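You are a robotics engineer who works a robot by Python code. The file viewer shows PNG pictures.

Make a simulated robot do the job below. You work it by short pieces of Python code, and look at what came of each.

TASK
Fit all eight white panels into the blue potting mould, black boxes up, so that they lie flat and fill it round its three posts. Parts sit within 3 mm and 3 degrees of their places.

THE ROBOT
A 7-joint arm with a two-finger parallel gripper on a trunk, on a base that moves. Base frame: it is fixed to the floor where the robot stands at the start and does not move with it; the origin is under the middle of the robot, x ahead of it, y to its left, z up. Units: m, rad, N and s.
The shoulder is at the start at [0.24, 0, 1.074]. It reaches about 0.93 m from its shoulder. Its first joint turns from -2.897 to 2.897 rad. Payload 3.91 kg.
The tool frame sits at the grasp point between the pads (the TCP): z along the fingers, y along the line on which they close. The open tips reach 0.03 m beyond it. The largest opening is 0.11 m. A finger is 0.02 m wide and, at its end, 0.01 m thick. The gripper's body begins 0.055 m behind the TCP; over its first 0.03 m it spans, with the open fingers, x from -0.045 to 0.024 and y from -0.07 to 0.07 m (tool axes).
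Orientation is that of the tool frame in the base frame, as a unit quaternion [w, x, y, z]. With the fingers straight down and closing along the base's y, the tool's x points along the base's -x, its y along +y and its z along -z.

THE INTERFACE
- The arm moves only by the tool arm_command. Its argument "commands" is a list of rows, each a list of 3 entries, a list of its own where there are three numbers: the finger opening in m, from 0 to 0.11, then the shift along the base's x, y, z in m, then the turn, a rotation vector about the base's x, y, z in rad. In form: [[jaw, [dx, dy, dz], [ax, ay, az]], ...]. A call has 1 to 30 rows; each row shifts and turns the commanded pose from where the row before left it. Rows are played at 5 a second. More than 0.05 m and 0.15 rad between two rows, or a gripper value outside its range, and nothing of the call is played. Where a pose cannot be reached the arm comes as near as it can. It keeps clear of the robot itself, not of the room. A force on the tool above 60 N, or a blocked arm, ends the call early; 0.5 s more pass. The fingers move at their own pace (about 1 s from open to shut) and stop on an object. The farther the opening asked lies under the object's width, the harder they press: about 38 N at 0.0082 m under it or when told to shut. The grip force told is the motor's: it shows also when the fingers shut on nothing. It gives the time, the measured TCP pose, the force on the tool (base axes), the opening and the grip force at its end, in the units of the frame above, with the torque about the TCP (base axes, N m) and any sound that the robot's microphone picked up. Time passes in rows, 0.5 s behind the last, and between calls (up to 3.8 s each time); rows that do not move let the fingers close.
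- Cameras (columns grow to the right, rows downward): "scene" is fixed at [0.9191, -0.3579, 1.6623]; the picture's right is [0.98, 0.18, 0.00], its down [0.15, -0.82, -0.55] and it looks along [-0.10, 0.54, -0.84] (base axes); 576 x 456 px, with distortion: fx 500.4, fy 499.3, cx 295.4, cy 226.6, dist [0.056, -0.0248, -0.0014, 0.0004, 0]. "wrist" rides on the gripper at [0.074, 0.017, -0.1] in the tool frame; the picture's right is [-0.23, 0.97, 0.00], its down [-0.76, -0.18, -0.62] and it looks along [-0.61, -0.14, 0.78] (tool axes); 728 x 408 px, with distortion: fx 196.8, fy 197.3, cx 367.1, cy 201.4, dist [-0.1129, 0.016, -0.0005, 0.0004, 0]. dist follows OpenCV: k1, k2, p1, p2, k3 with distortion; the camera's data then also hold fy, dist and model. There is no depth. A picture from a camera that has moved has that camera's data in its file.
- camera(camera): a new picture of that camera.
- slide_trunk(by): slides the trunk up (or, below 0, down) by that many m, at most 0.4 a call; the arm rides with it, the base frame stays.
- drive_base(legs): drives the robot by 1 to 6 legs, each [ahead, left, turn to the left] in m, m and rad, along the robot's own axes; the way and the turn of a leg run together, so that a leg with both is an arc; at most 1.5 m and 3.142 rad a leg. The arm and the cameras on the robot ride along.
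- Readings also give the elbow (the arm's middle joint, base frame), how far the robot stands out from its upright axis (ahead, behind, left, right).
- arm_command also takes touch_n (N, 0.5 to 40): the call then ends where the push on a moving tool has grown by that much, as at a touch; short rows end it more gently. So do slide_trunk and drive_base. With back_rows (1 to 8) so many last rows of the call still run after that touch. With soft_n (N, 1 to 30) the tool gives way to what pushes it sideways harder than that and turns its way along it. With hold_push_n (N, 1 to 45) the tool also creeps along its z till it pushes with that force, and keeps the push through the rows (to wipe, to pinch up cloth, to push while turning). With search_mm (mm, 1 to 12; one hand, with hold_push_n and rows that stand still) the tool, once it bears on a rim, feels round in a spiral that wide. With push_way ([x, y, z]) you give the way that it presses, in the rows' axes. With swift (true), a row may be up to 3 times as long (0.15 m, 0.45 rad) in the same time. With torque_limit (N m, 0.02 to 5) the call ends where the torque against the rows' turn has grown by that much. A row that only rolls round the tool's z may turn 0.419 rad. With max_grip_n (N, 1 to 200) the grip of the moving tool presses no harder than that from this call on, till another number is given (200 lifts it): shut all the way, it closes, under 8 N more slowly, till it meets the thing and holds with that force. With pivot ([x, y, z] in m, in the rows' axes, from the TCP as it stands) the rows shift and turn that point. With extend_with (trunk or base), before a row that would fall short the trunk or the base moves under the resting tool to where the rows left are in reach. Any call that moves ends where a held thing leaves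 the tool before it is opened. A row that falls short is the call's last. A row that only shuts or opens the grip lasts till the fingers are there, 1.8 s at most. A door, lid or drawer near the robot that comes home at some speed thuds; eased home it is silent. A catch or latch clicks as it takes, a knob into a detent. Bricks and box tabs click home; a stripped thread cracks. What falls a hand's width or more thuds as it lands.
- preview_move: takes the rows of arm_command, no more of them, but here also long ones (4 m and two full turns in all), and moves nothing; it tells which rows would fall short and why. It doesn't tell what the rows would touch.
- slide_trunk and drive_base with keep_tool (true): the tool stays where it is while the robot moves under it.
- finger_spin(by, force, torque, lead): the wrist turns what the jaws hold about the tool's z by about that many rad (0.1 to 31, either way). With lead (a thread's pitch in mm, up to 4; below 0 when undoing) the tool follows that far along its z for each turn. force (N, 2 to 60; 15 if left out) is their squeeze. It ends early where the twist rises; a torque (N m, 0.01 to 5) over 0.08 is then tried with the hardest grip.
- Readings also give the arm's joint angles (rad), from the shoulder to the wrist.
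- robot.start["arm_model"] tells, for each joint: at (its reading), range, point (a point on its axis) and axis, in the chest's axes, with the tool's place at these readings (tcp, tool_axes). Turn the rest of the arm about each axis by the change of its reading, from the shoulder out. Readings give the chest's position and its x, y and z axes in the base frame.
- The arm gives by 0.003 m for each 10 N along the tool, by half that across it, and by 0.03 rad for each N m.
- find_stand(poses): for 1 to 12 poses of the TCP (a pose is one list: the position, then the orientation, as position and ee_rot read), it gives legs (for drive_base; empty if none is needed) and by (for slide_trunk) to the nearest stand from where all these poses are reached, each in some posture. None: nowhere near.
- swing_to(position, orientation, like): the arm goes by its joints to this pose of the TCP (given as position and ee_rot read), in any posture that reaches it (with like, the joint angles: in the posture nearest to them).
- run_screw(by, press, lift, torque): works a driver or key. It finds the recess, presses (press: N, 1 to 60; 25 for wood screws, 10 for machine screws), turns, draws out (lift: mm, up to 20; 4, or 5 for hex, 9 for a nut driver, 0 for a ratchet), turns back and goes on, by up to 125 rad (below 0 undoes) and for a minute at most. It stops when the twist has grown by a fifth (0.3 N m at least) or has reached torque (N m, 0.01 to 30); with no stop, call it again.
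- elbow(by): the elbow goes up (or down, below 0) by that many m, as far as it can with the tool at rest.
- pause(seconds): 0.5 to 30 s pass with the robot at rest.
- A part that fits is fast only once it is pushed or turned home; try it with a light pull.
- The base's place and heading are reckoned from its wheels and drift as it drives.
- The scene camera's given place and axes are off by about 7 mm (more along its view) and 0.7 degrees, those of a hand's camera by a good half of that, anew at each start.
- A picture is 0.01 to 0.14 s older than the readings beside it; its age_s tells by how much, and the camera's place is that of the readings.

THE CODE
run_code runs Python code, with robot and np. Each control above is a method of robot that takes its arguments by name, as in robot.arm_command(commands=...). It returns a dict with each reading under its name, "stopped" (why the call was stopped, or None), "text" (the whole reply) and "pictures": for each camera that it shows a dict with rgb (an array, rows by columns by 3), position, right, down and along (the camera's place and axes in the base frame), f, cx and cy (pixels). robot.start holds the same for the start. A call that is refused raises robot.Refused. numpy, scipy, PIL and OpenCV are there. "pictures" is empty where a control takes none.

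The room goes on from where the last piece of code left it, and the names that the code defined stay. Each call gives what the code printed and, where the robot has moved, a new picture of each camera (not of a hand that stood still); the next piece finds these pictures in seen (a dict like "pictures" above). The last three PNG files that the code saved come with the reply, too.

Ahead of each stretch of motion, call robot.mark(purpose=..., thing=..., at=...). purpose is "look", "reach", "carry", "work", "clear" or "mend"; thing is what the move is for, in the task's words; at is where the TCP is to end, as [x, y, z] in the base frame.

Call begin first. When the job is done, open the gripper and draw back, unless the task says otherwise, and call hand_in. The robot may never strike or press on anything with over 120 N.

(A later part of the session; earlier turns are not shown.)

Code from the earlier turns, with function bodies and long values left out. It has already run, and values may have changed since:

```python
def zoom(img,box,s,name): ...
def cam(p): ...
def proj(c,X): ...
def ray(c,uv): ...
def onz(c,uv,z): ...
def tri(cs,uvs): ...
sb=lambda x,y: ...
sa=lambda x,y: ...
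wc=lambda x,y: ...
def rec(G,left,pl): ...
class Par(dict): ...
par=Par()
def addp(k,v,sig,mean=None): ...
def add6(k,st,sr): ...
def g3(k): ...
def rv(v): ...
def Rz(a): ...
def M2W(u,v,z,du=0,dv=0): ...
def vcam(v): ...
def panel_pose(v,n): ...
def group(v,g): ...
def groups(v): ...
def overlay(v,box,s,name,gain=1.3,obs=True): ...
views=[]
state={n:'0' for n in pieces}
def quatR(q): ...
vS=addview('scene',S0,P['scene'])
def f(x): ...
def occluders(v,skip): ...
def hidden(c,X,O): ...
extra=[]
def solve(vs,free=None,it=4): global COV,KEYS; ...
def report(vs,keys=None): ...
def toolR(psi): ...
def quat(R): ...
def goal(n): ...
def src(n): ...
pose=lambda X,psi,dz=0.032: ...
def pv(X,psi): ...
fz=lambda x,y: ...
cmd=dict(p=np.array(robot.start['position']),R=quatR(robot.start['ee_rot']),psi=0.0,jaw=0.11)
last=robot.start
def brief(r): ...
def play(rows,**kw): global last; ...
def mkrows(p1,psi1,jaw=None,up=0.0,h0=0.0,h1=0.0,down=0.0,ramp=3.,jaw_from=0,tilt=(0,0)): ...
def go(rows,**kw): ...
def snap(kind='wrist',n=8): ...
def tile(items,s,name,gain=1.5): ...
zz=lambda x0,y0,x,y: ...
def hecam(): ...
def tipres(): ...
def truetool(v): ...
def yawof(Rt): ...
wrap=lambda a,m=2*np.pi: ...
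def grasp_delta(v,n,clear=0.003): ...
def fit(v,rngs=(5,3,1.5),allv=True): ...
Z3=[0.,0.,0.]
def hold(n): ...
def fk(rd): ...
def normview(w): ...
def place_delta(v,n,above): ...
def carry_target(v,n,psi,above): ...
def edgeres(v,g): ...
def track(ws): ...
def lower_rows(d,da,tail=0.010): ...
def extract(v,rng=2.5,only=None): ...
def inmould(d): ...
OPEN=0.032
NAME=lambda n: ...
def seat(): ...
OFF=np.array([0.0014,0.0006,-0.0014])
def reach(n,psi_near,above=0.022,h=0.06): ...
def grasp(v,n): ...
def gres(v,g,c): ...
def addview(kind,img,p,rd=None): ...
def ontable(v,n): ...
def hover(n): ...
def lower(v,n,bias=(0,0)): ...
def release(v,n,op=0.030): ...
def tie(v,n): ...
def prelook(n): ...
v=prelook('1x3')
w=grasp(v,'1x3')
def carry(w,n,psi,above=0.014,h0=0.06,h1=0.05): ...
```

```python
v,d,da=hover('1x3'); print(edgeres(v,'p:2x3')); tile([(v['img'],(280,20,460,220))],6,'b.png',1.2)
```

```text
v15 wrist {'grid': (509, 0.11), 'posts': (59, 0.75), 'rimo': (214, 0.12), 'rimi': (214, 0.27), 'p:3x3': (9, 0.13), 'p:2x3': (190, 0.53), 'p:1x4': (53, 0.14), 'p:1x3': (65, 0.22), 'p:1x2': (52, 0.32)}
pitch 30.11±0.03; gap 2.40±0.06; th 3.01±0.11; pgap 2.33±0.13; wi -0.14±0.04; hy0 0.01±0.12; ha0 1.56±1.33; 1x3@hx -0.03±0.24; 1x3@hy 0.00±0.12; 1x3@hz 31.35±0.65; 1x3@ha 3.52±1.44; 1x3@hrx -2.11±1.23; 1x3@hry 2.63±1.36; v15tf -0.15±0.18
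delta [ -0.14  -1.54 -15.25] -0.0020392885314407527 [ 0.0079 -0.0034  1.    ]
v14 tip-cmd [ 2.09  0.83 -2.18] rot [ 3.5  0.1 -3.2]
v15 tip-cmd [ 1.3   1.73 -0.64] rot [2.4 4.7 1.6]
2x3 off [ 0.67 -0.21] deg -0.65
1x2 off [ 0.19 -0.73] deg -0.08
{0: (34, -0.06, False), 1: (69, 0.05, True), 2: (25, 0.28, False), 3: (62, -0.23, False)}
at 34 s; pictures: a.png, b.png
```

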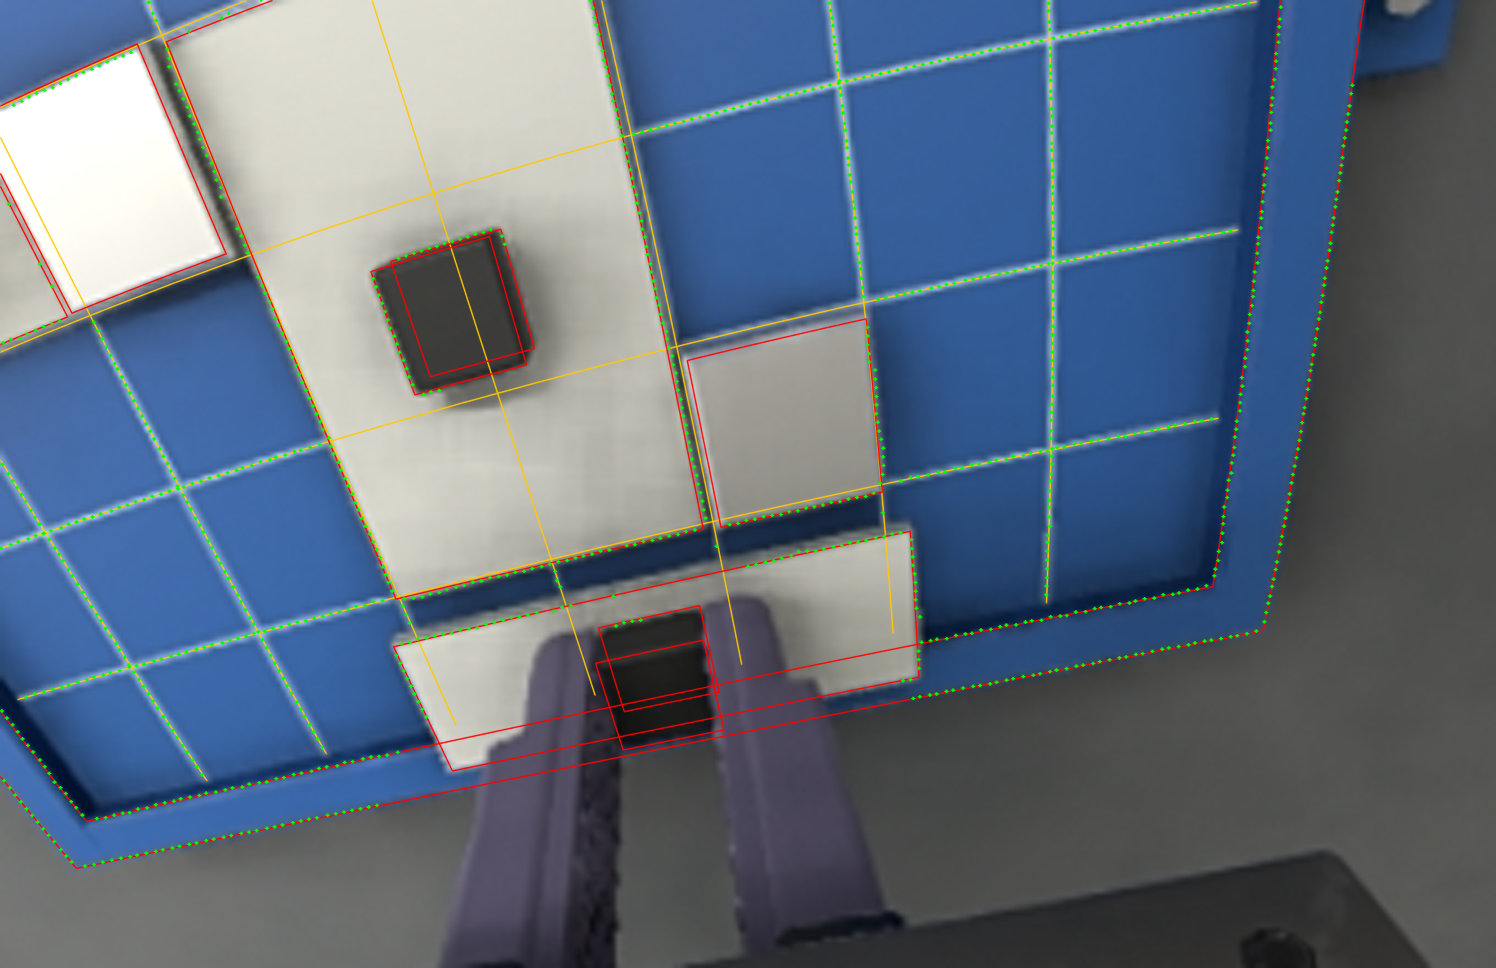

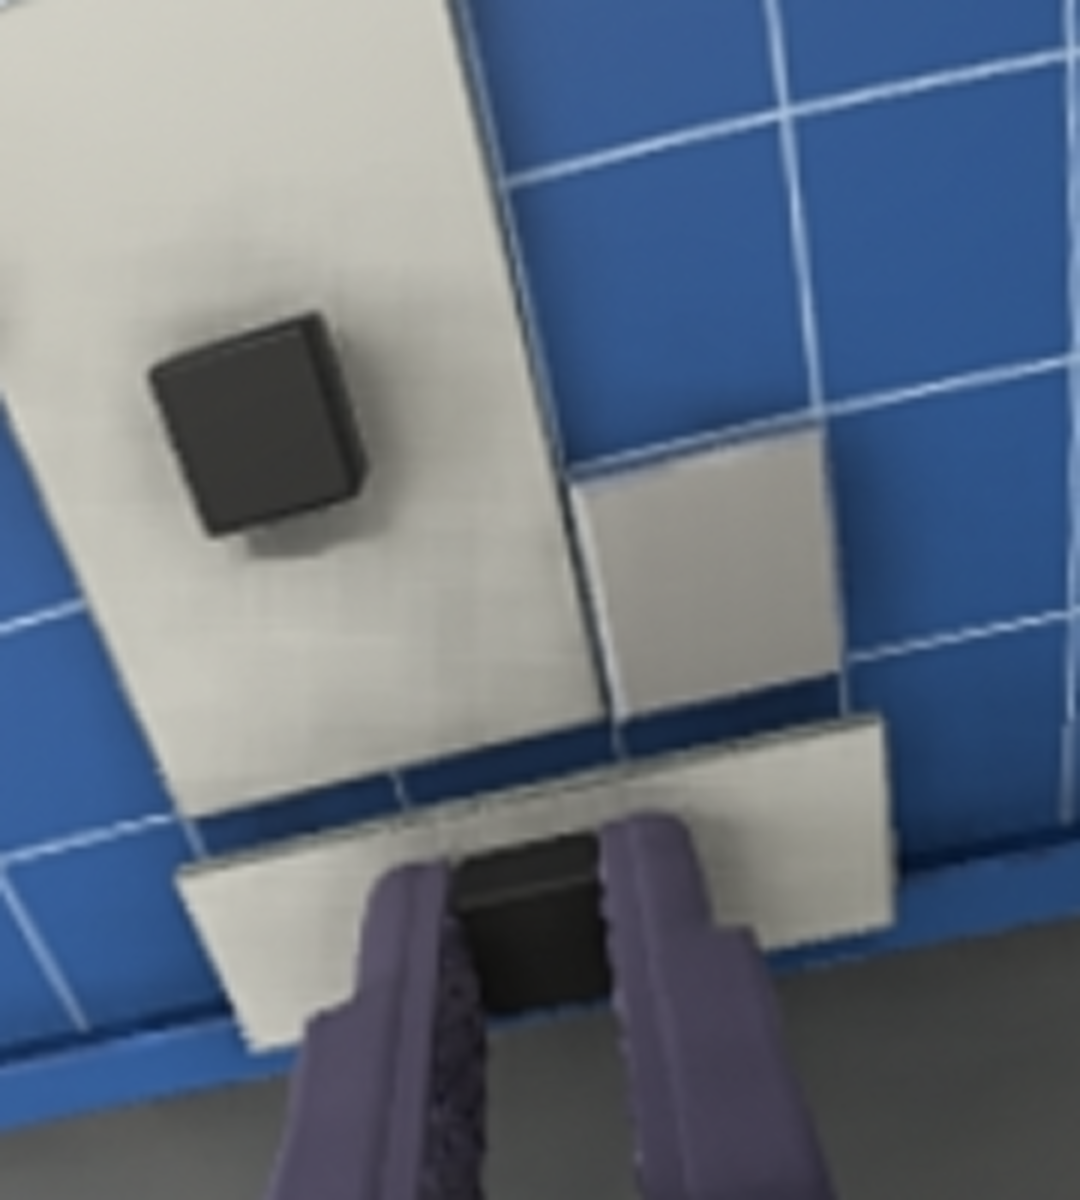

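```python
import copy
def single(w,n):
    sv=dict(par); so=copy.deepcopy(w['obs']); ex=list(extra); extra[:]=[]
    g,b=goal(n); par[n+'@mx'],par[n+'@my'],par[n+'@ma']=g[0],g[1],b
    for rng in(2.5,1.5,1.5):
        extract(w,rng,only=lambda q:q.endswith(n)); solve([w],free=lambda k:k.startswith(n+'@m'))
    print(w['id'],n,inmould(np.array([par[n+'@mx']-g[0],par[n+'@my']-g[1],0]))[:2],round(np.degrees(par[n+'@ma']-b),2),edgeres(w,'p:'+n) if 'p:'+n in w['obs'] else None, np.std(gres(w,'p:'+n,vcam(w))).round(2) if 'p:'+n in w['obs'] else None)
    par.update(sv); w['obs']=so; extra[:]=ex
vs=snap('scene')
for w in(views[8],views[11],views[12],v,vs): single(w,'2x3')
for w in(v,vs): single(w,'1x2')
views.remove(vs)
R,o=panel_pose(dict(views[8],state={'2x3':'h'}),'2x3'); g,b=goal('2x3'); print(inmould(o-g),np.degrees(wrap(np.arctan2(R[1,0],R[0,0])-b,np.pi/2)))
print(views[8]['obs'].keys(), par['zf']-par['zp'],par['hrim'],par['hpost'])
for i in(7,12): print(place_delta(views[i],'2x3' if i==7 else '1x2',0))
```

```text
v8 2x3 [ 0.41 -0.22] 0.18 None None
v11 2x3 [ 0.56 -0.18] -0.0 {0: (28, 0.03, False), 1: (43, -0.0, False), 2: (37, -0.81, True), 3: (38, 0.35, True)} 0.49
v12 2x3 [ 0.41 -0.15] -0.88 {1: (46, 0.17, False), 2: (31, -0.57, True), 3: (35, 0.19, True)} 0.52
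v15 2x3 [ 1.11 -0.25] 0.28 {0: (34, 0.46, False), 1: (68, -0.11, True), 2: (31, -0.04, False), 3: (60, -0.1, False)} 0.3
v16 2x3 [-0.29 -0.18] 0.54 {0: (7, -0.1, False), 1: (10, 0.03, False), 2: (10, -0.14, False), 3: (15, 0.01, True)} 0.19
v15 1x2 [ 0.24 -0.75] -0.28 {1: (20, 0.15, True), 2: (4, 0.05, True), 3: (29, -0.06, False)} 0.3
v16 1x2 [ 0.11 -1.06] 1.03 {1: (8, -0.25, True), 2: (6, 0.1, False), 3: (9, -0.14, False)} 0.32
[ 0.29 -0.53  0.89] 0.14083705918931413
dict_keys(['grid', 'posts', 'rimo', 'rimi', 'bb:2x3', 'p:1x5', 'bb:1x5', 'p:2x2', 'bt:2x2', 'bb:2x2']) 0.004910723488592117 0.005893702421255456 0.006338589117745285
(array([ 0.0005,  0.0005, -0.0009]), np.float64(0.006573100360174111), array([-0.0003,  0.0001,  1.    ]))
(array([-0.0001,  0.0002, -0.0003]), np.float64(0.0004412535725424327), array([ 0.0007, -0.0066,  1.    ]))
at 34 s; pictures: none, as the robot has not moved
```

```python
tie(dict(views[8],state={'2x3':'h'}),'2x3')
_extract2=extract
def extract(v,rng=2.5,only=None):
    keep={g:o['w'].copy() for g,o in v['obs'].items() if only and not only(g)}
    _extract2(v,rng,only)
    for g,o in v['obs'].items():
        if g in keep: o['w']=keep[g]
        elif g.startswith('p:') and v['state'][g[2:]]=='m': o['w']=o['w']*0.3
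        elif g=='posts': o['w']=o['w']*0.5
for w in views[5:]: extract(w,1.5)
solve(views,it=3); seat(); print(par['th'],par['gap'])
r=lower(v,'1x3',(-0.0003,0))
```

```text
2x3 off [ 0.47 -0.31] deg 0.15
1x2 off [ 0.29 -0.19] deg -0.03
0.0032155003686126153 0.002325130577778367
[ -0.51  -1.52 -15.27] -0.002207989368106178
t 36.1 pos [0.7026, 0.2882, 0.8422] cmd [0.7007 0.2876 0.8426] psi 20.95 roterr [-0.0004  0.002  -0.0039] F [-0.2, 0.2, 2.6] T [0.01, -0.01, -0.01] gap 0.0172 grip 18.3 q [-1.37, 1.583, 1.648, 1.63, 1.564, 1.494, 2.52] chest [0.1395, -0.0, 1.0731] STOP None
{'mean force': [0.14, 0.61, 1.87], "joints allow a turn about the tool's z of": [0.349, -5.585]}
at 36 s; pictures: scene, wrist
```

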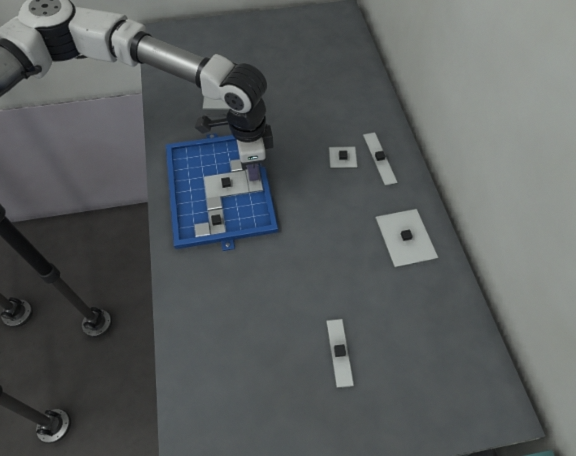

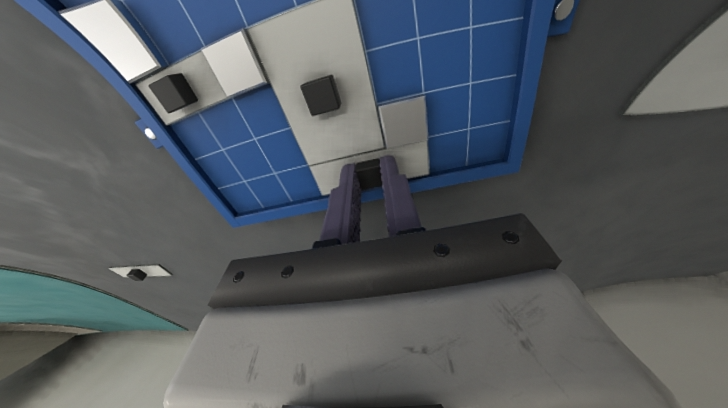

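```python
v,d,da=hover('1x3')
```

```text
v16 wrist {'grid': (525, 0.11), 'posts': (37, 1.11), 'rimo': (227, 0.11), 'rimi': (239, 0.27), 'p:2x3': (151, 0.46), 'p:1x4': (48, 0.1), 'p:1x3': (54, 0.33), 'p:1x2': (50, 0.47)}
pitch 30.09±0.03; gap 2.31±0.06; th 3.25±0.11; pgap 2.20±0.20; wi -0.13±0.04; hy0 0.01±0.12; ha0 1.52±1.32; 1x3@hx -0.05±0.23; 1x3@hy 0.00±0.12; 1x3@hz 31.32±0.64; 1x3@ha 3.41±1.41; 1x3@hrx -2.01±1.22; 1x3@hry 2.74±1.36; v16tf 0.05±0.19
delta [ 0.64  0.05 -0.39] 0.0033517816179733373 [ 0.0046 -0.0016  1.    ]
v15 tip-cmd [ 1.41  1.66 -0.69] rot [2.7 4.2 1.6]
v16 tip-cmd [1.09 1.48 0.06] rot [ 0.7  1.4 -1.9]
2x3 off [ 0.35 -0.28] deg 0.13
1x2 off [ 0.44 -0.17] deg -0.0
at 36 s; pictures: a.png
```

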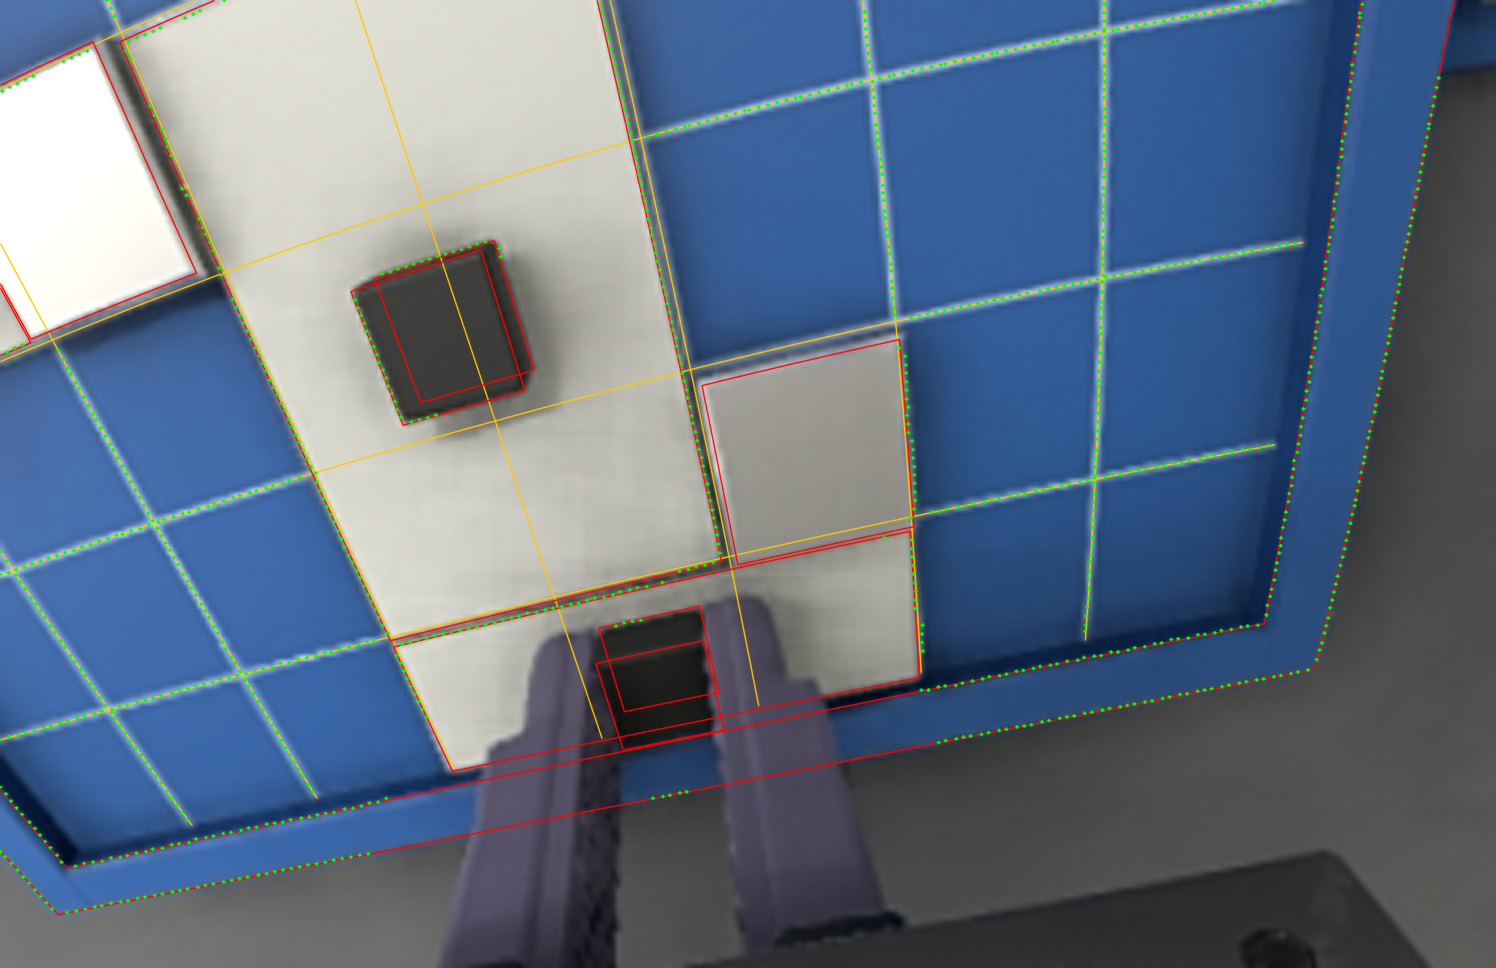

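```python
release(v,'1x3',OPEN); OFF=np.array([0.0011,0.0016,-0.001]); r=reach('3x3',np.radians(100),h=0.045)
```

```text
t 36.9 pos [0.7017, 0.289, 0.8421] cmd [0.7007 0.2876 0.8426] psi 20.95 roterr [-0.0004  0.002  -0.0039] F [0.9, 0.1, 0.5] T [0.02, 0.01, 0.03] gap 0.0321 grip 0.0 q [-1.37, 1.581, 1.648, 1.63, 1.566, 1.492, 2.519] chest [0.1397, -0.0, 1.073] STOP None
{'mean force': [0.23, 0.03, 0.92], "joints allow a turn about the tool's z of": [0.349, -5.585]}
t 40.1 pos [0.5767, 0.5181, 0.8577] cmd [0.5745 0.5161 0.8582] psi 99.84 roterr [ 0.0002 -0.0028 -0.0003] F [0.3, 0.2, -0.2] T [-0.04, -0.01, 0.01] gap 0.0321 grip 0.1 q [-1.641, 1.6, 1.642, 1.293, 1.522, 1.508, 1.747] chest [0.1398, -0.0, 1.0733] STOP None
{"joints allow a turn about the tool's z of": [1.222, -4.712]}
at 40 s; pictures: scene, wrist
```

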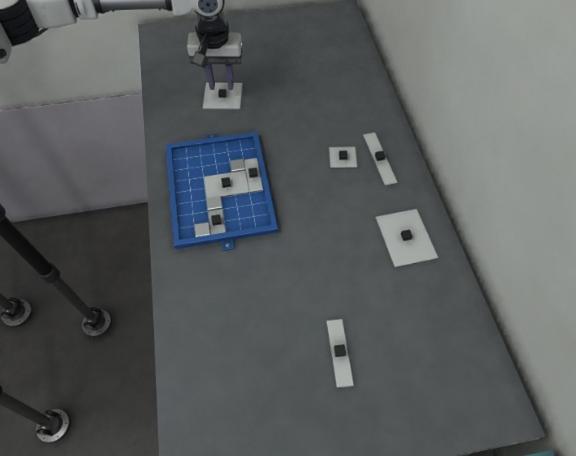

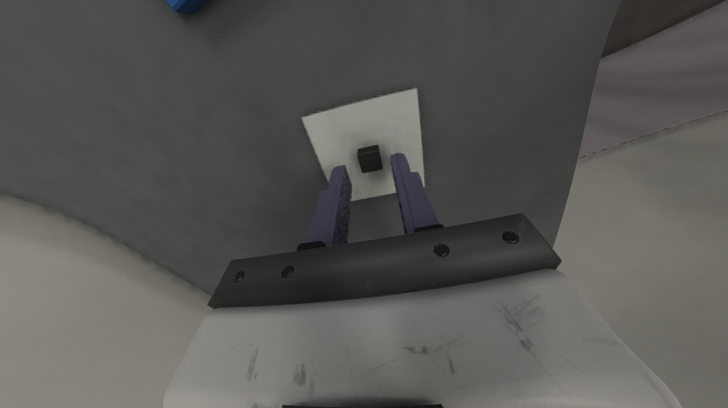

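```python
v=prelook('3x3')
```

```text
v17 wrist {'p:3x3': (131, 0.18)}
Ht2 0.52±0.56; pitch 30.09±0.03; zp 802.71±0.66; v17t0 -0.34±0.38; v17r0 1.34±1.72; v17t1 0.11±0.42; v17r1 1.10±1.92; v17t2 -0.28±0.22; v17r2 -0.33±1.77; v17tf -0.35±0.46
(array([-0.0005, -0.0008, -0.0215]), np.float64(0.0005244534501180897))
v17 tip-cmd [ 1.71  2.35 -1.47] rot [ 2.  -1.6  0.3]
2x3 off [ 0.34 -0.27] deg 0.13
1x3 off [-0.63 -0.05] deg -0.19
1x2 off [ 0.44 -0.17] deg -0.0
at 40 s; pictures: a.png
```

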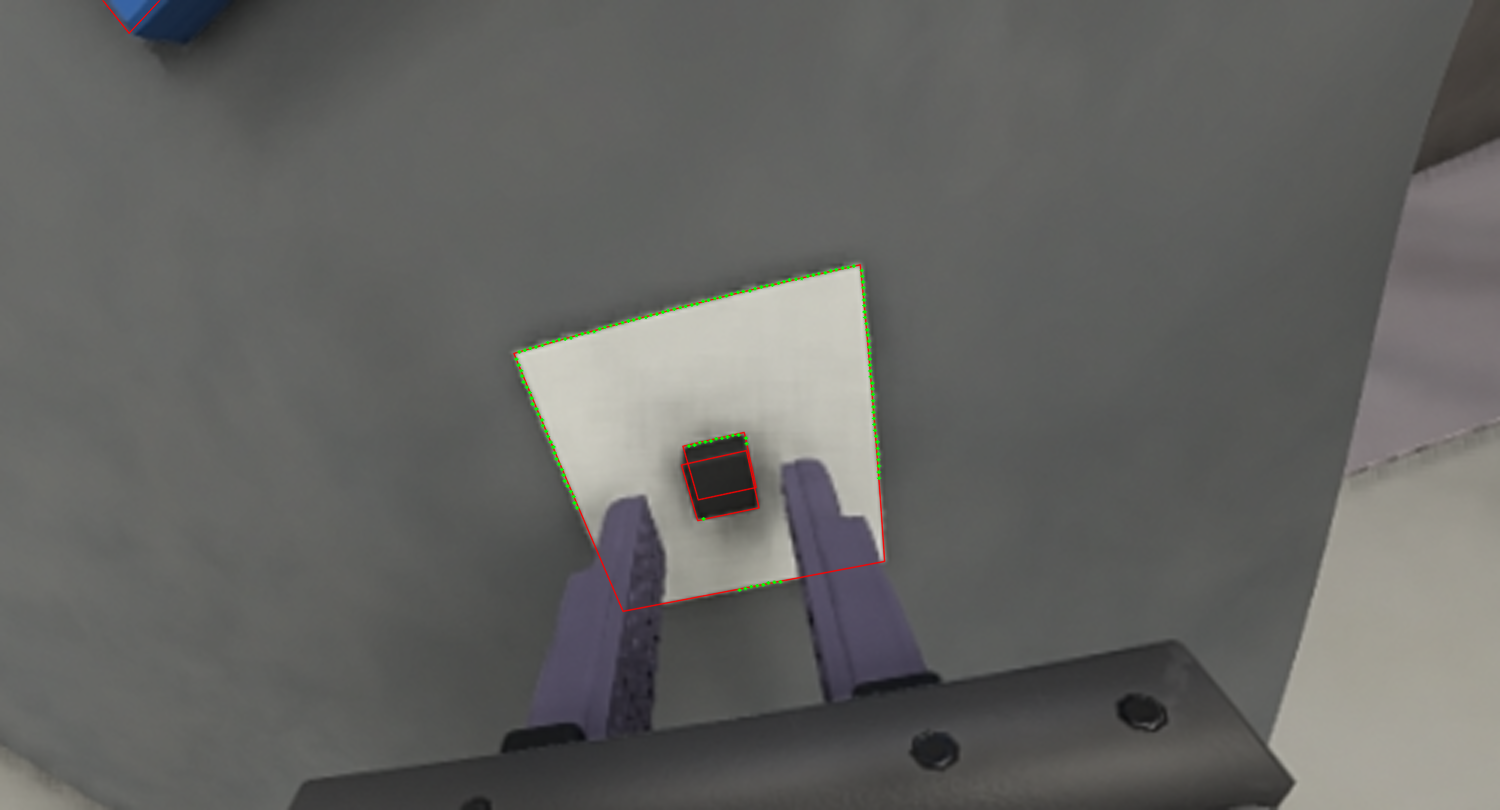

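```python
w=grasp(v,'3x3'); OFF=np.array([0.0013,0.0008,-0.0012]); r=carry(w,'3x3',par['ma'],h0=0.06,h1=0.05)
```

```text
t 42.6 pos [0.5769, 0.5167, 0.8356] cmd [0.574  0.5153 0.8367] psi 99.87 roterr [ 0.0015 -0.0013 -0.0009] F [0.9, 0.2, 0.2] T [0.04, 0.02, -0.01] gap 0.017 grip 19.4 q [-1.641, 1.574, 1.663, 1.295, 1.541, 1.48, 1.745] chest [0.1397, -0.0, 1.0733] STOP None
{'mean force': [-0.36, 0.04, 0.06], "joints allow a turn about the tool's z of": [1.222, -4.712]}
v18 wrist {'p:3x3': (139, 0.22)}
3x3@hx -0.04±0.26; 3x3@hy 0.07±0.12; 3x3@hz 32.75±0.63; 3x3@ha 0.74±1.41; 3x3@hrx -1.84±2.10; 3x3@hry -0.05±2.14
t 45.8 pos [0.7078, 0.1949, 0.8567] cmd [0.7058 0.1935 0.8589] psi 21.18 roterr [0.     0.     0.0043] F [-0.2, -0.3, -0.2] T [0.02, 0.02, -0.02] gap 0.017 grip 19.1 q [-1.283, 1.604, 1.625, 1.784, 1.548, 1.511, 2.272] chest [0.1397, -0.0, 1.0728] STOP None
{"joints allow a turn about the tool's z of": [0.698, -5.236]}
at 46 s; pictures: scene, wrist
```

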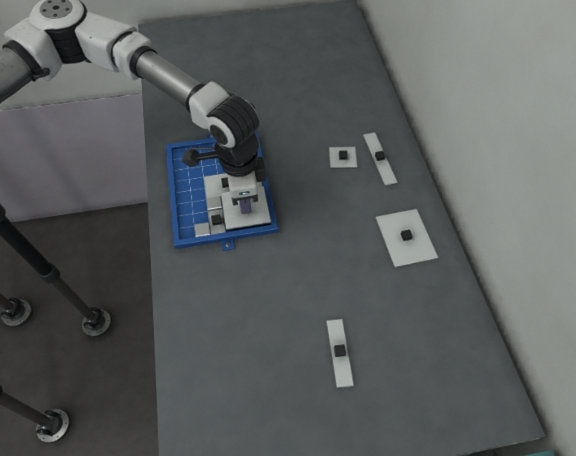

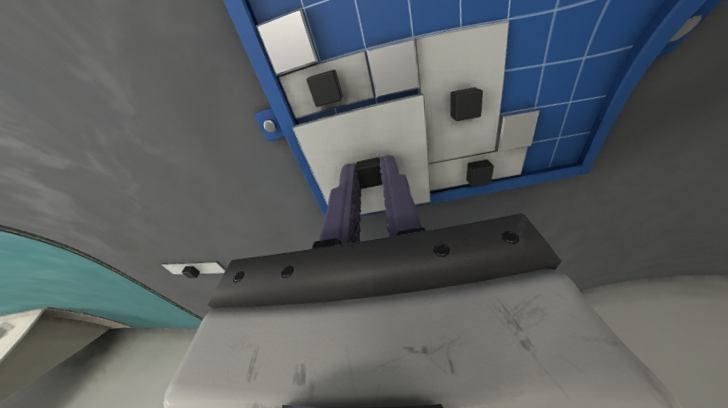

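```python
v,d,da=hover('3x3')
```

```text
v19 wrist {'grid': (289, 0.1), 'posts': (77, 0.51), 'rimo': (194, 0.23), 'rimi': (87, 0.14), 'p:3x3': (130, 0.31), 'p:2x3': (159, 0.55), 'p:1x4': (48, 0.13), 'p:1x3': (32, 0.28), 'p:1x2': (74, 0.28)}
pitch 30.08±0.03; gap 2.33±0.06; th 3.25±0.11; pgap 2.36±0.18; wi -0.13±0.04; hy0 -0.01±0.12; ha0 1.06±1.20; 3x3@hx -0.01±0.22; 3x3@hy -0.05±0.11; 3x3@hz 32.71±0.62; 3x3@ha 0.14±1.25; 3x3@hrx -1.26±2.07; 3x3@hry 1.10±1.70; v19tf -0.06±0.19
delta [ -0.79  -0.13 -13.91] -0.0011369835977322884 [0.0048 0.     1.    ]
v18 tip-cmd [ 2.68  2.45 -1.29] rot [ 1.3 -1.2 -0.2]
v19 tip-cmd [ 2.01  1.3  -1.39] rot [-0.8  3.3  1.9]
2x3 off [ 0.31 -0.26] deg 0.06
1x3 off [-0.52 -0.1 ] deg -0.18
1x2 off [ 0.07 -0.18] deg -0.0
at 46 s; pictures: a.png
```

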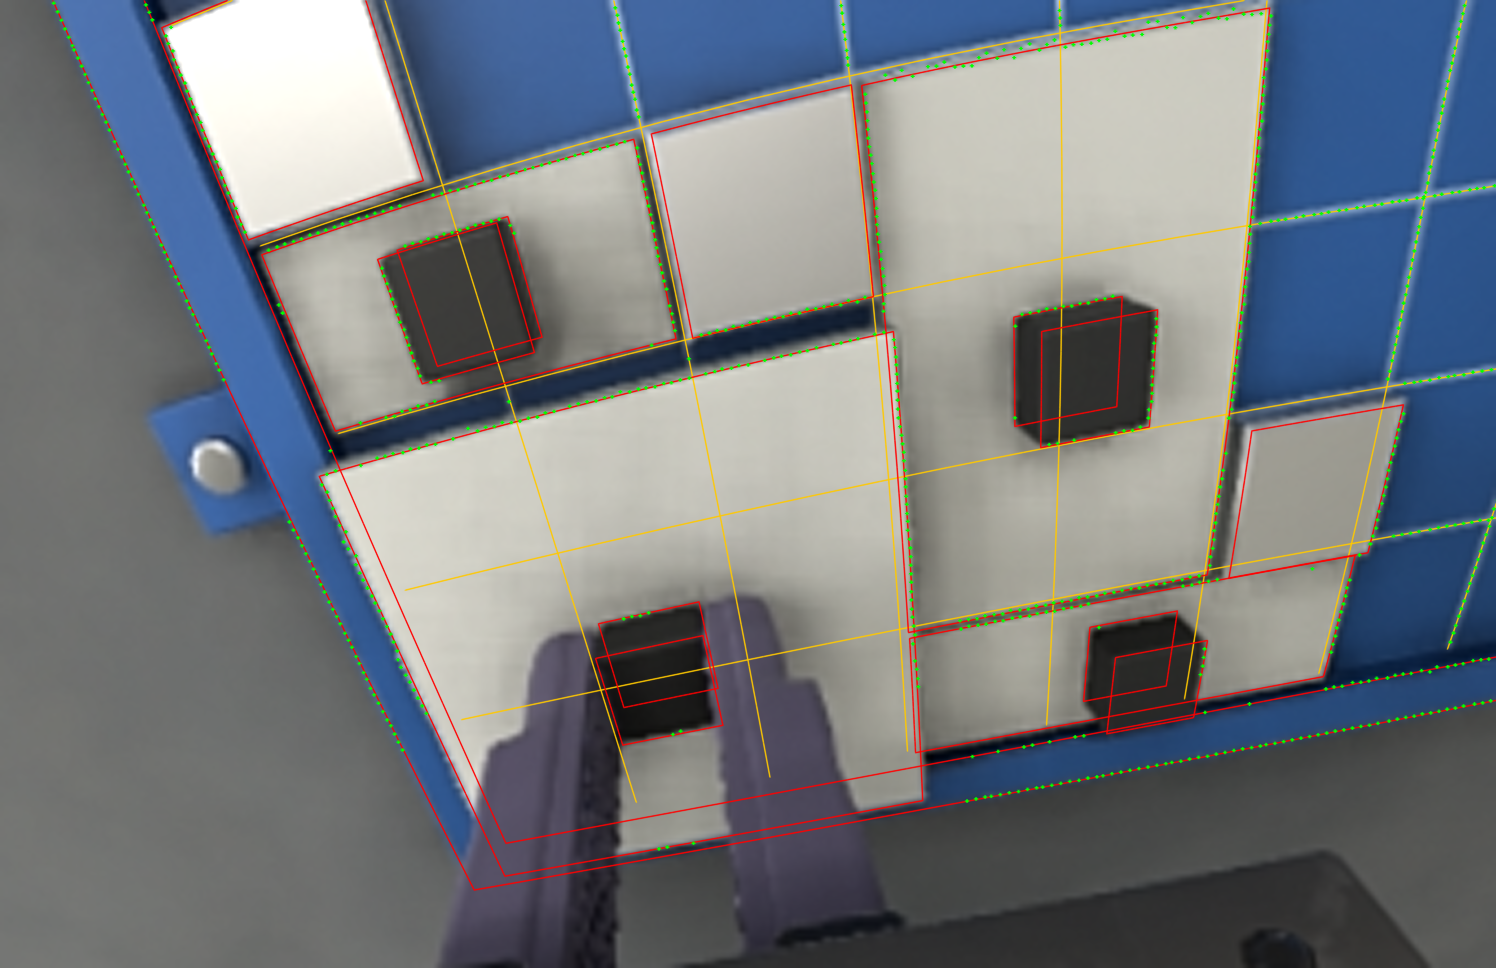

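```python
r=lower(v,'3x3',(-0.0003,0.0003))
```

```text
[ -1.09   0.17 -14.21] -0.0011369835977322884
t 48.1 pos [0.7065, 0.1947, 0.8452] cmd [0.7047 0.1932 0.8447] psi 21.12 roterr [0.0052 0.005  0.0015] F [0.7, -0.4, -0.5] T [0.04, 0.0, -0.03] gap 0.0171 grip 19.3 q [-1.285, 1.593, 1.646, 1.785, 1.567, 1.497, 2.267] chest [0.1397, -0.0, 1.0727] STOP stopped in row 9: the force on the tool changed by as much as was asked; the commanded pose now lies on the row's line, as far along as the tool got
{'mean force': [0.44, -0.4, 4.31], "joints allow a turn about the tool's z of": [0.698, -5.236], 'stopped in row 9': "the force on the tool changed by as much as was asked; the commanded pose now lies on the row's line, as far along as the tool got"}
at 48 s; pictures: scene, wrist
```

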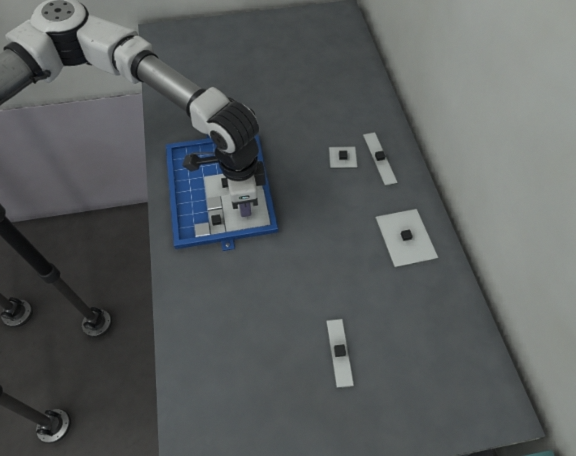

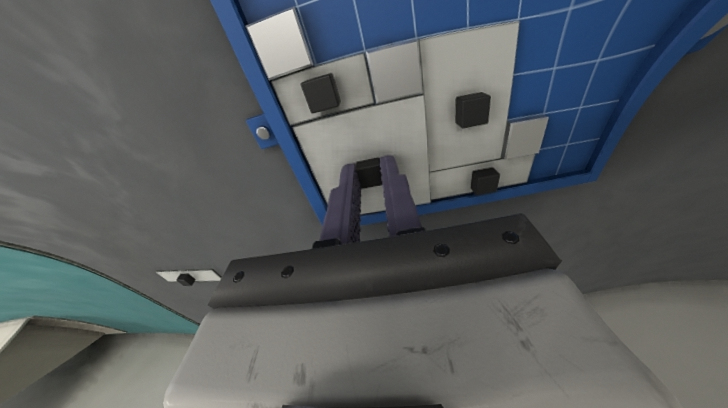

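```python
v,d,da=hover('3x3'); print('table',onz(vcam(vS),[(139,25),(159.5,455),(355,2),(543,437)],par['zp']-0.0035))
for n in('1x4','3x4','1x5','2x2'): print(n,src(n),goal(n))
```

```text
v20 wrist {'grid': (271, 0.08), 'posts': (55, 0.49), 'rimo': (202, 0.2), 'rimi': (113, 0.16), 'p:3x3': (70, 0.28), 'p:2x3': (177, 0.55), 'p:1x4': (52, 0.11), 'p:1x3': (39, 0.16), 'p:1x2': (87, 0.34)}
pitch 30.08±0.03; gap 2.34±0.06; th 3.21±0.10; pgap 2.46±0.17; wi -0.13±0.04; hy0 -0.01±0.12; ha0 1.02±1.20; 3x3@hx -0.08±0.21; 3x3@hy -0.06±0.11; 3x3@hz 32.81±0.61; 3x3@ha -0.07±1.21; 3x3@hrx -1.38±2.06; 3x3@hry 1.86±1.46; v20tf -0.06±0.18
delta [ 0.12 -0.84 -2.01] -0.0017443431702999224 [ 0.0061 -0.005   1.    ]
v19 tip-cmd [ 1.92  1.34 -1.42] rot [-0.7  3.3  1.8]
v20 tip-cmd [1.89 1.92 0.88] rot [4.4 3.8 4. ]
2x3 off [ 0.28 -0.27] deg -0.09
1x3 off [-0.4  -0.15] deg -0.18
1x2 off [ 0.01 -0.23] deg -0.05
table [[ 0.2915  0.7366  0.7991]
 [ 0.6799 -0.2704  0.7991]
 [ 0.8475  0.9437  0.7991]
 [ 1.2653 -0.1381  0.7991]]
1x4 (array([ 0.9333, -0.0608,  0.8026]), np.float64(0.2863845718835484)) (array([0.6066, 0.2037, 0.8108]), np.float64(0.3706986944212554))
3x4 (array([1.0331, 0.1946, 0.8026]), np.float64(0.4047129936827618)) (array([0.5825, 0.3073, 0.8108]), np.float64(1.941495021216152))
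1x5 (array([0.9642, 0.39  , 0.8026]), np.float64(0.42020528346654396)) (array([0.584 , 0.1788, 0.8108]), np.float64(0.3706986944212554))
2x2 (array([0.8843, 0.3781, 0.8026]), np.float64(0.1938293010055917)) (array([0.6612, 0.3541, 0.8108]), np.float64(0.3706986944212554))
at 48 s; pictures: a.png
```

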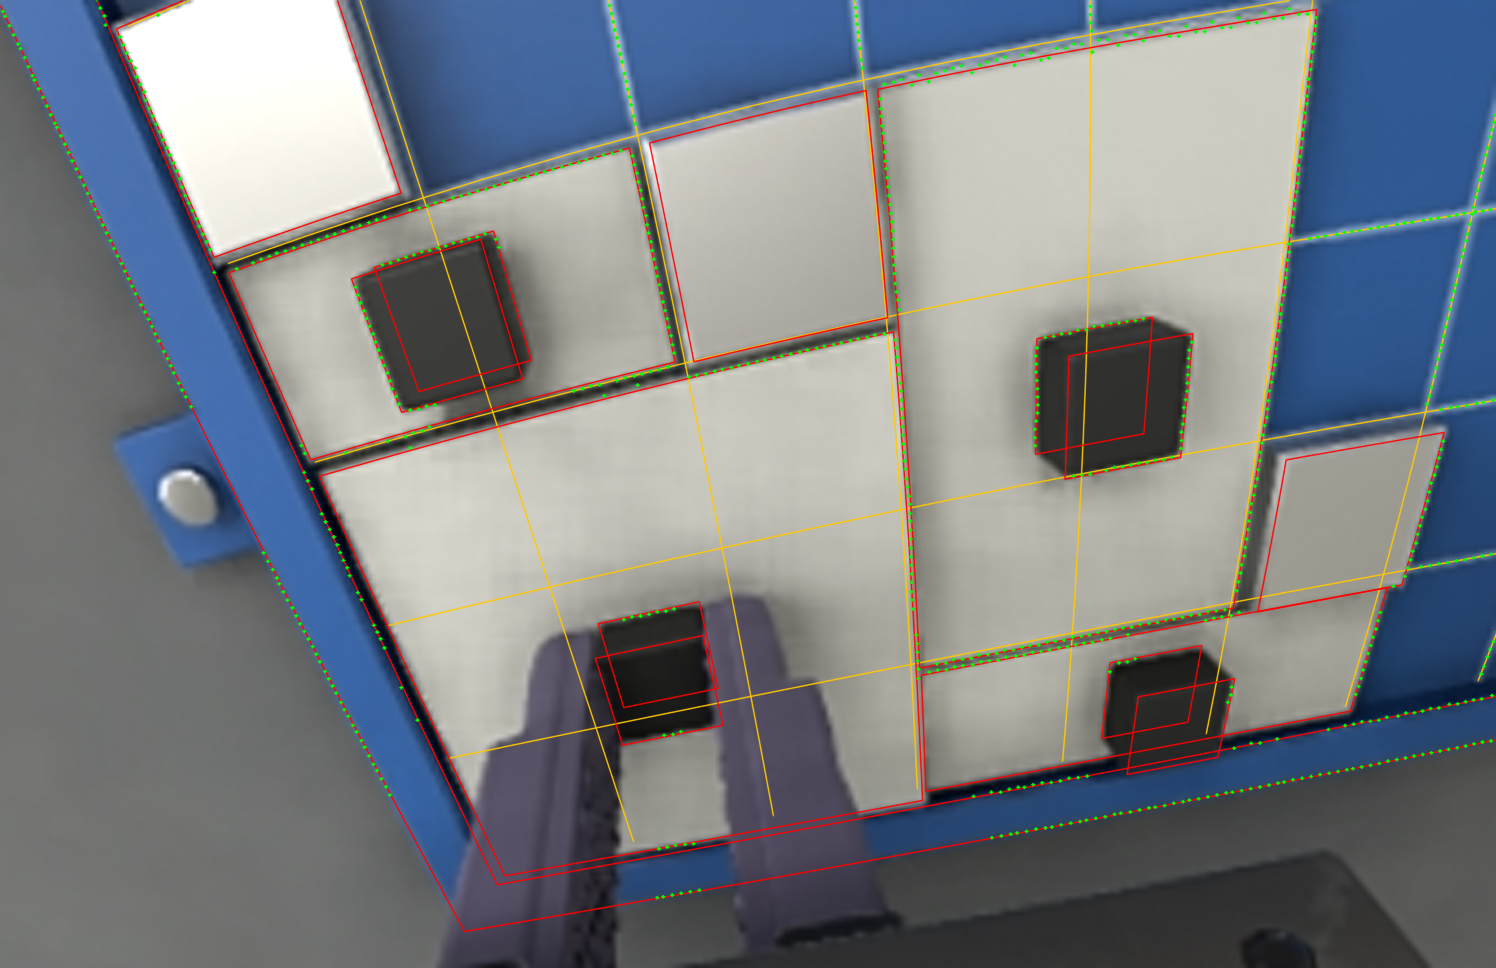

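```python
tile([(views[19]['img'],(280,80,450,230)),(v['img'],(280,80,450,230))],5,'a.png',1.25)
tile([((v['img']-60)*2,(400,80,450,215)),((views[19]['img']-60)*2,(400,80,450,215)),((views[18]['img']-60)*2,(400,80,450,215))],9,'b.png',1.0)
for w in views[18:]: print(w['id'],edgeres(w,'p:3x3'),edgeres(w,'bt:3x3') if 'bt:3x3' in w['obs'] else '',edgeres(w,'bb:3x3'),w['camtcp'],w['rd']['position'],fk(w['rd'])[0])
print(last['text'])
```

```text
v18 {0: (30, 0.11, False), 2: (42, -0.18, False), 3: (67, 0.0, True)}  {3: (1, -0.09, True)} [0.5765 0.5183 0.8362] [0.5769, 0.5167, 0.8356] [0.5755 0.5168 0.8356]
v19 {0: (30, -0.29, False), 1: (3, 0.07, False), 2: (40, 0.18, False), 3: (57, -0.02, True)} {1: (2, 0.19, False)} {3: (4, -0.06, True)} [0.708  0.1951 0.8568] [0.7078, 0.1949, 0.8567] [0.7078 0.1935 0.8569]
v20 {1: (5, 0.07, False), 2: (38, -0.21, False), 3: (27, -0.05, True)} {1: (3, 0.16, False)} {3: (7, 0.13, True)} [0.7056 0.196  0.8451] [0.7065, 0.1947, 0.8452] [0.7064 0.1954 0.8451]
clock: 48.1
position: [0.7065, 0.1947, 0.8452]
ee_rot: [-0.002, -0.184, 0.983, 0.003]
force: [0.7, -0.4, -0.5]
mean force: [0.44, -0.4, 4.31]
ft_torque: [0.04, 0.0, -0.03]
finger_gap: 0.0171
grasp_force: 19.3
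joint angles: [-1.285, 1.593, 1.646, 1.785, 1.567, 1.497, 2.267]
elbow: [0.3762, 0.3374, 1.0794]
joints allow a turn about the tool's z of: [0.698, -5.236]
trunk travel left (down, up): [-0.588, 0.094]
robot x, y, heading: [0.003, -0.0018, -0.003]
stands out: [0.757, 0.34, 0.401, 0.34]
chest position: [0.1397, -0.0, 1.0727]
chest axes: [[1.0, 0.0, 0.0], [0.0, 1.0, 0.0], [0.0, 0.0, 1.0]]
stopped in row 9: the force on the tool changed by as much as was asked; the commanded pose now lies on the row's line, as far along as the tool got
at 48 s; pictures: a.png, b.png
```

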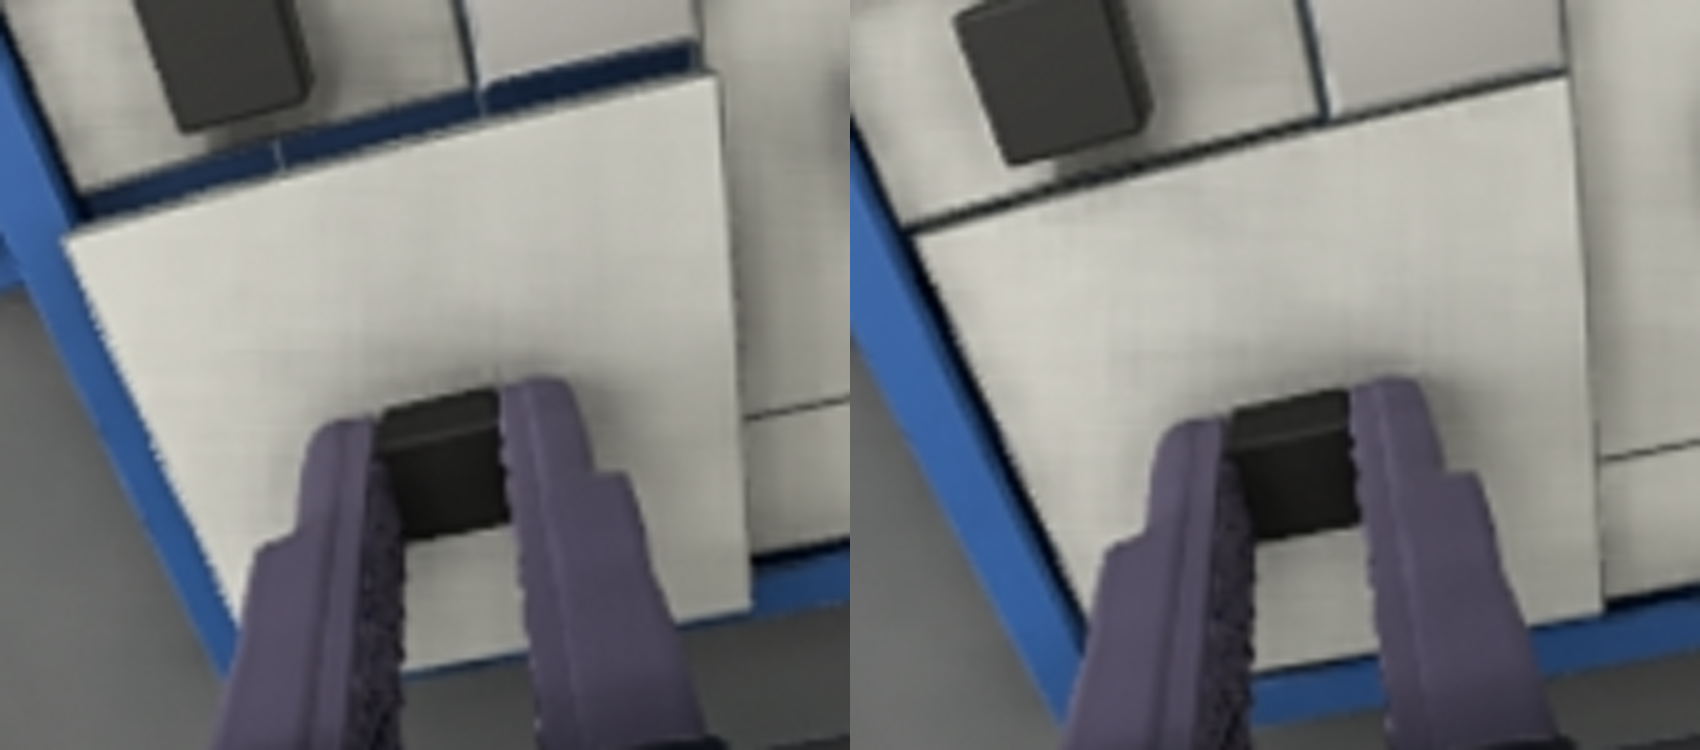

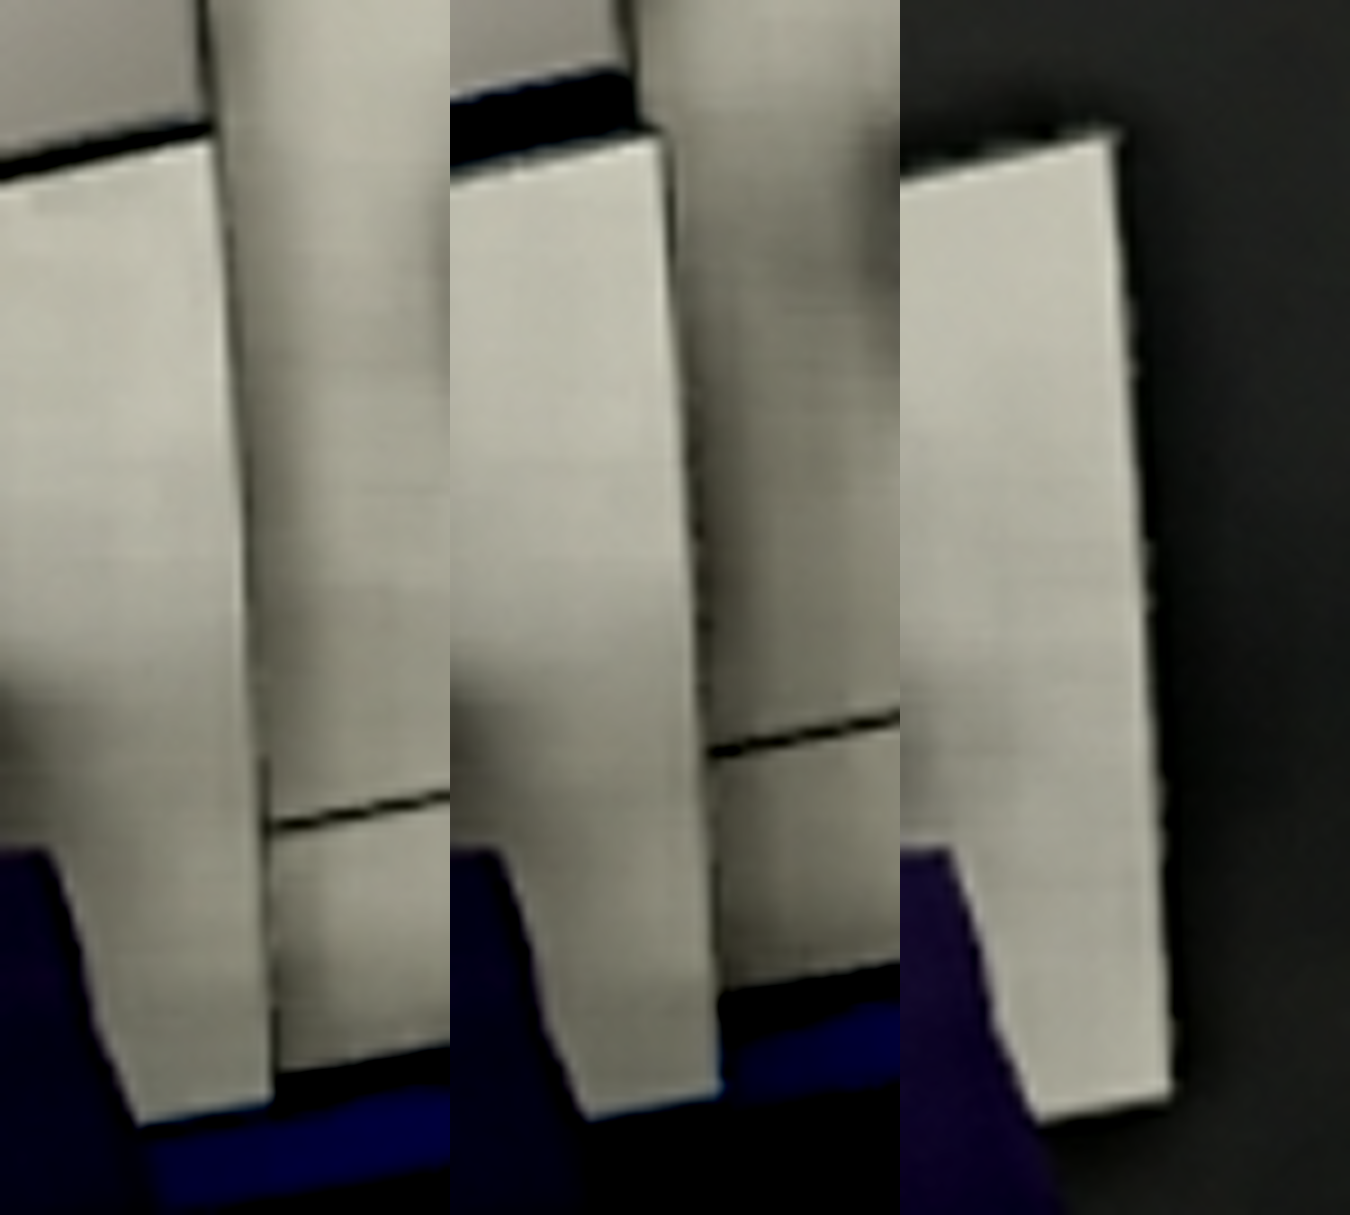

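```python
cmd['p']=cmd['p']+[0,0,0.0022]; v['cmd']['p']=cmd['p'].copy()
dd=Rz(par['ma'])@[0,-0.0006,0]
robot.mark(purpose='carry',thing=NAME('3x3')+' into the blue potting mould',at=list(map(float,truetool(v)[1]+d)))
r=play([[0.,[float(dd[0]),float(dd[1]),0.],[0,0,-0.001]],[0.,[0,0,-0.0008],Z3],[0.,[0,0,-0.0012],Z3],[0.,Z3,Z3],[0.,Z3,Z3]],touch_n=6)
```

```text
t 49.3 pos [0.7072, 0.1937, 0.8444] cmd [0.7049 0.1927 0.8449] psi 21.06 roterr [0.0016 0.0023 0.0045] F [0.1, 0.1, 2.1] T [-0.12, -0.05, 0.02] gap 0.0171 grip 18.5 q [-1.283, 1.59, 1.646, 1.787, 1.569, 1.496, 2.267] chest [0.1396, -0.0, 1.0728] STOP None
{'mean force': [-0.23, 0.05, 1.66], "joints allow a turn about the tool's z of": [0.698, -5.236]}
at 49 s; pictures: scene, wrist
```

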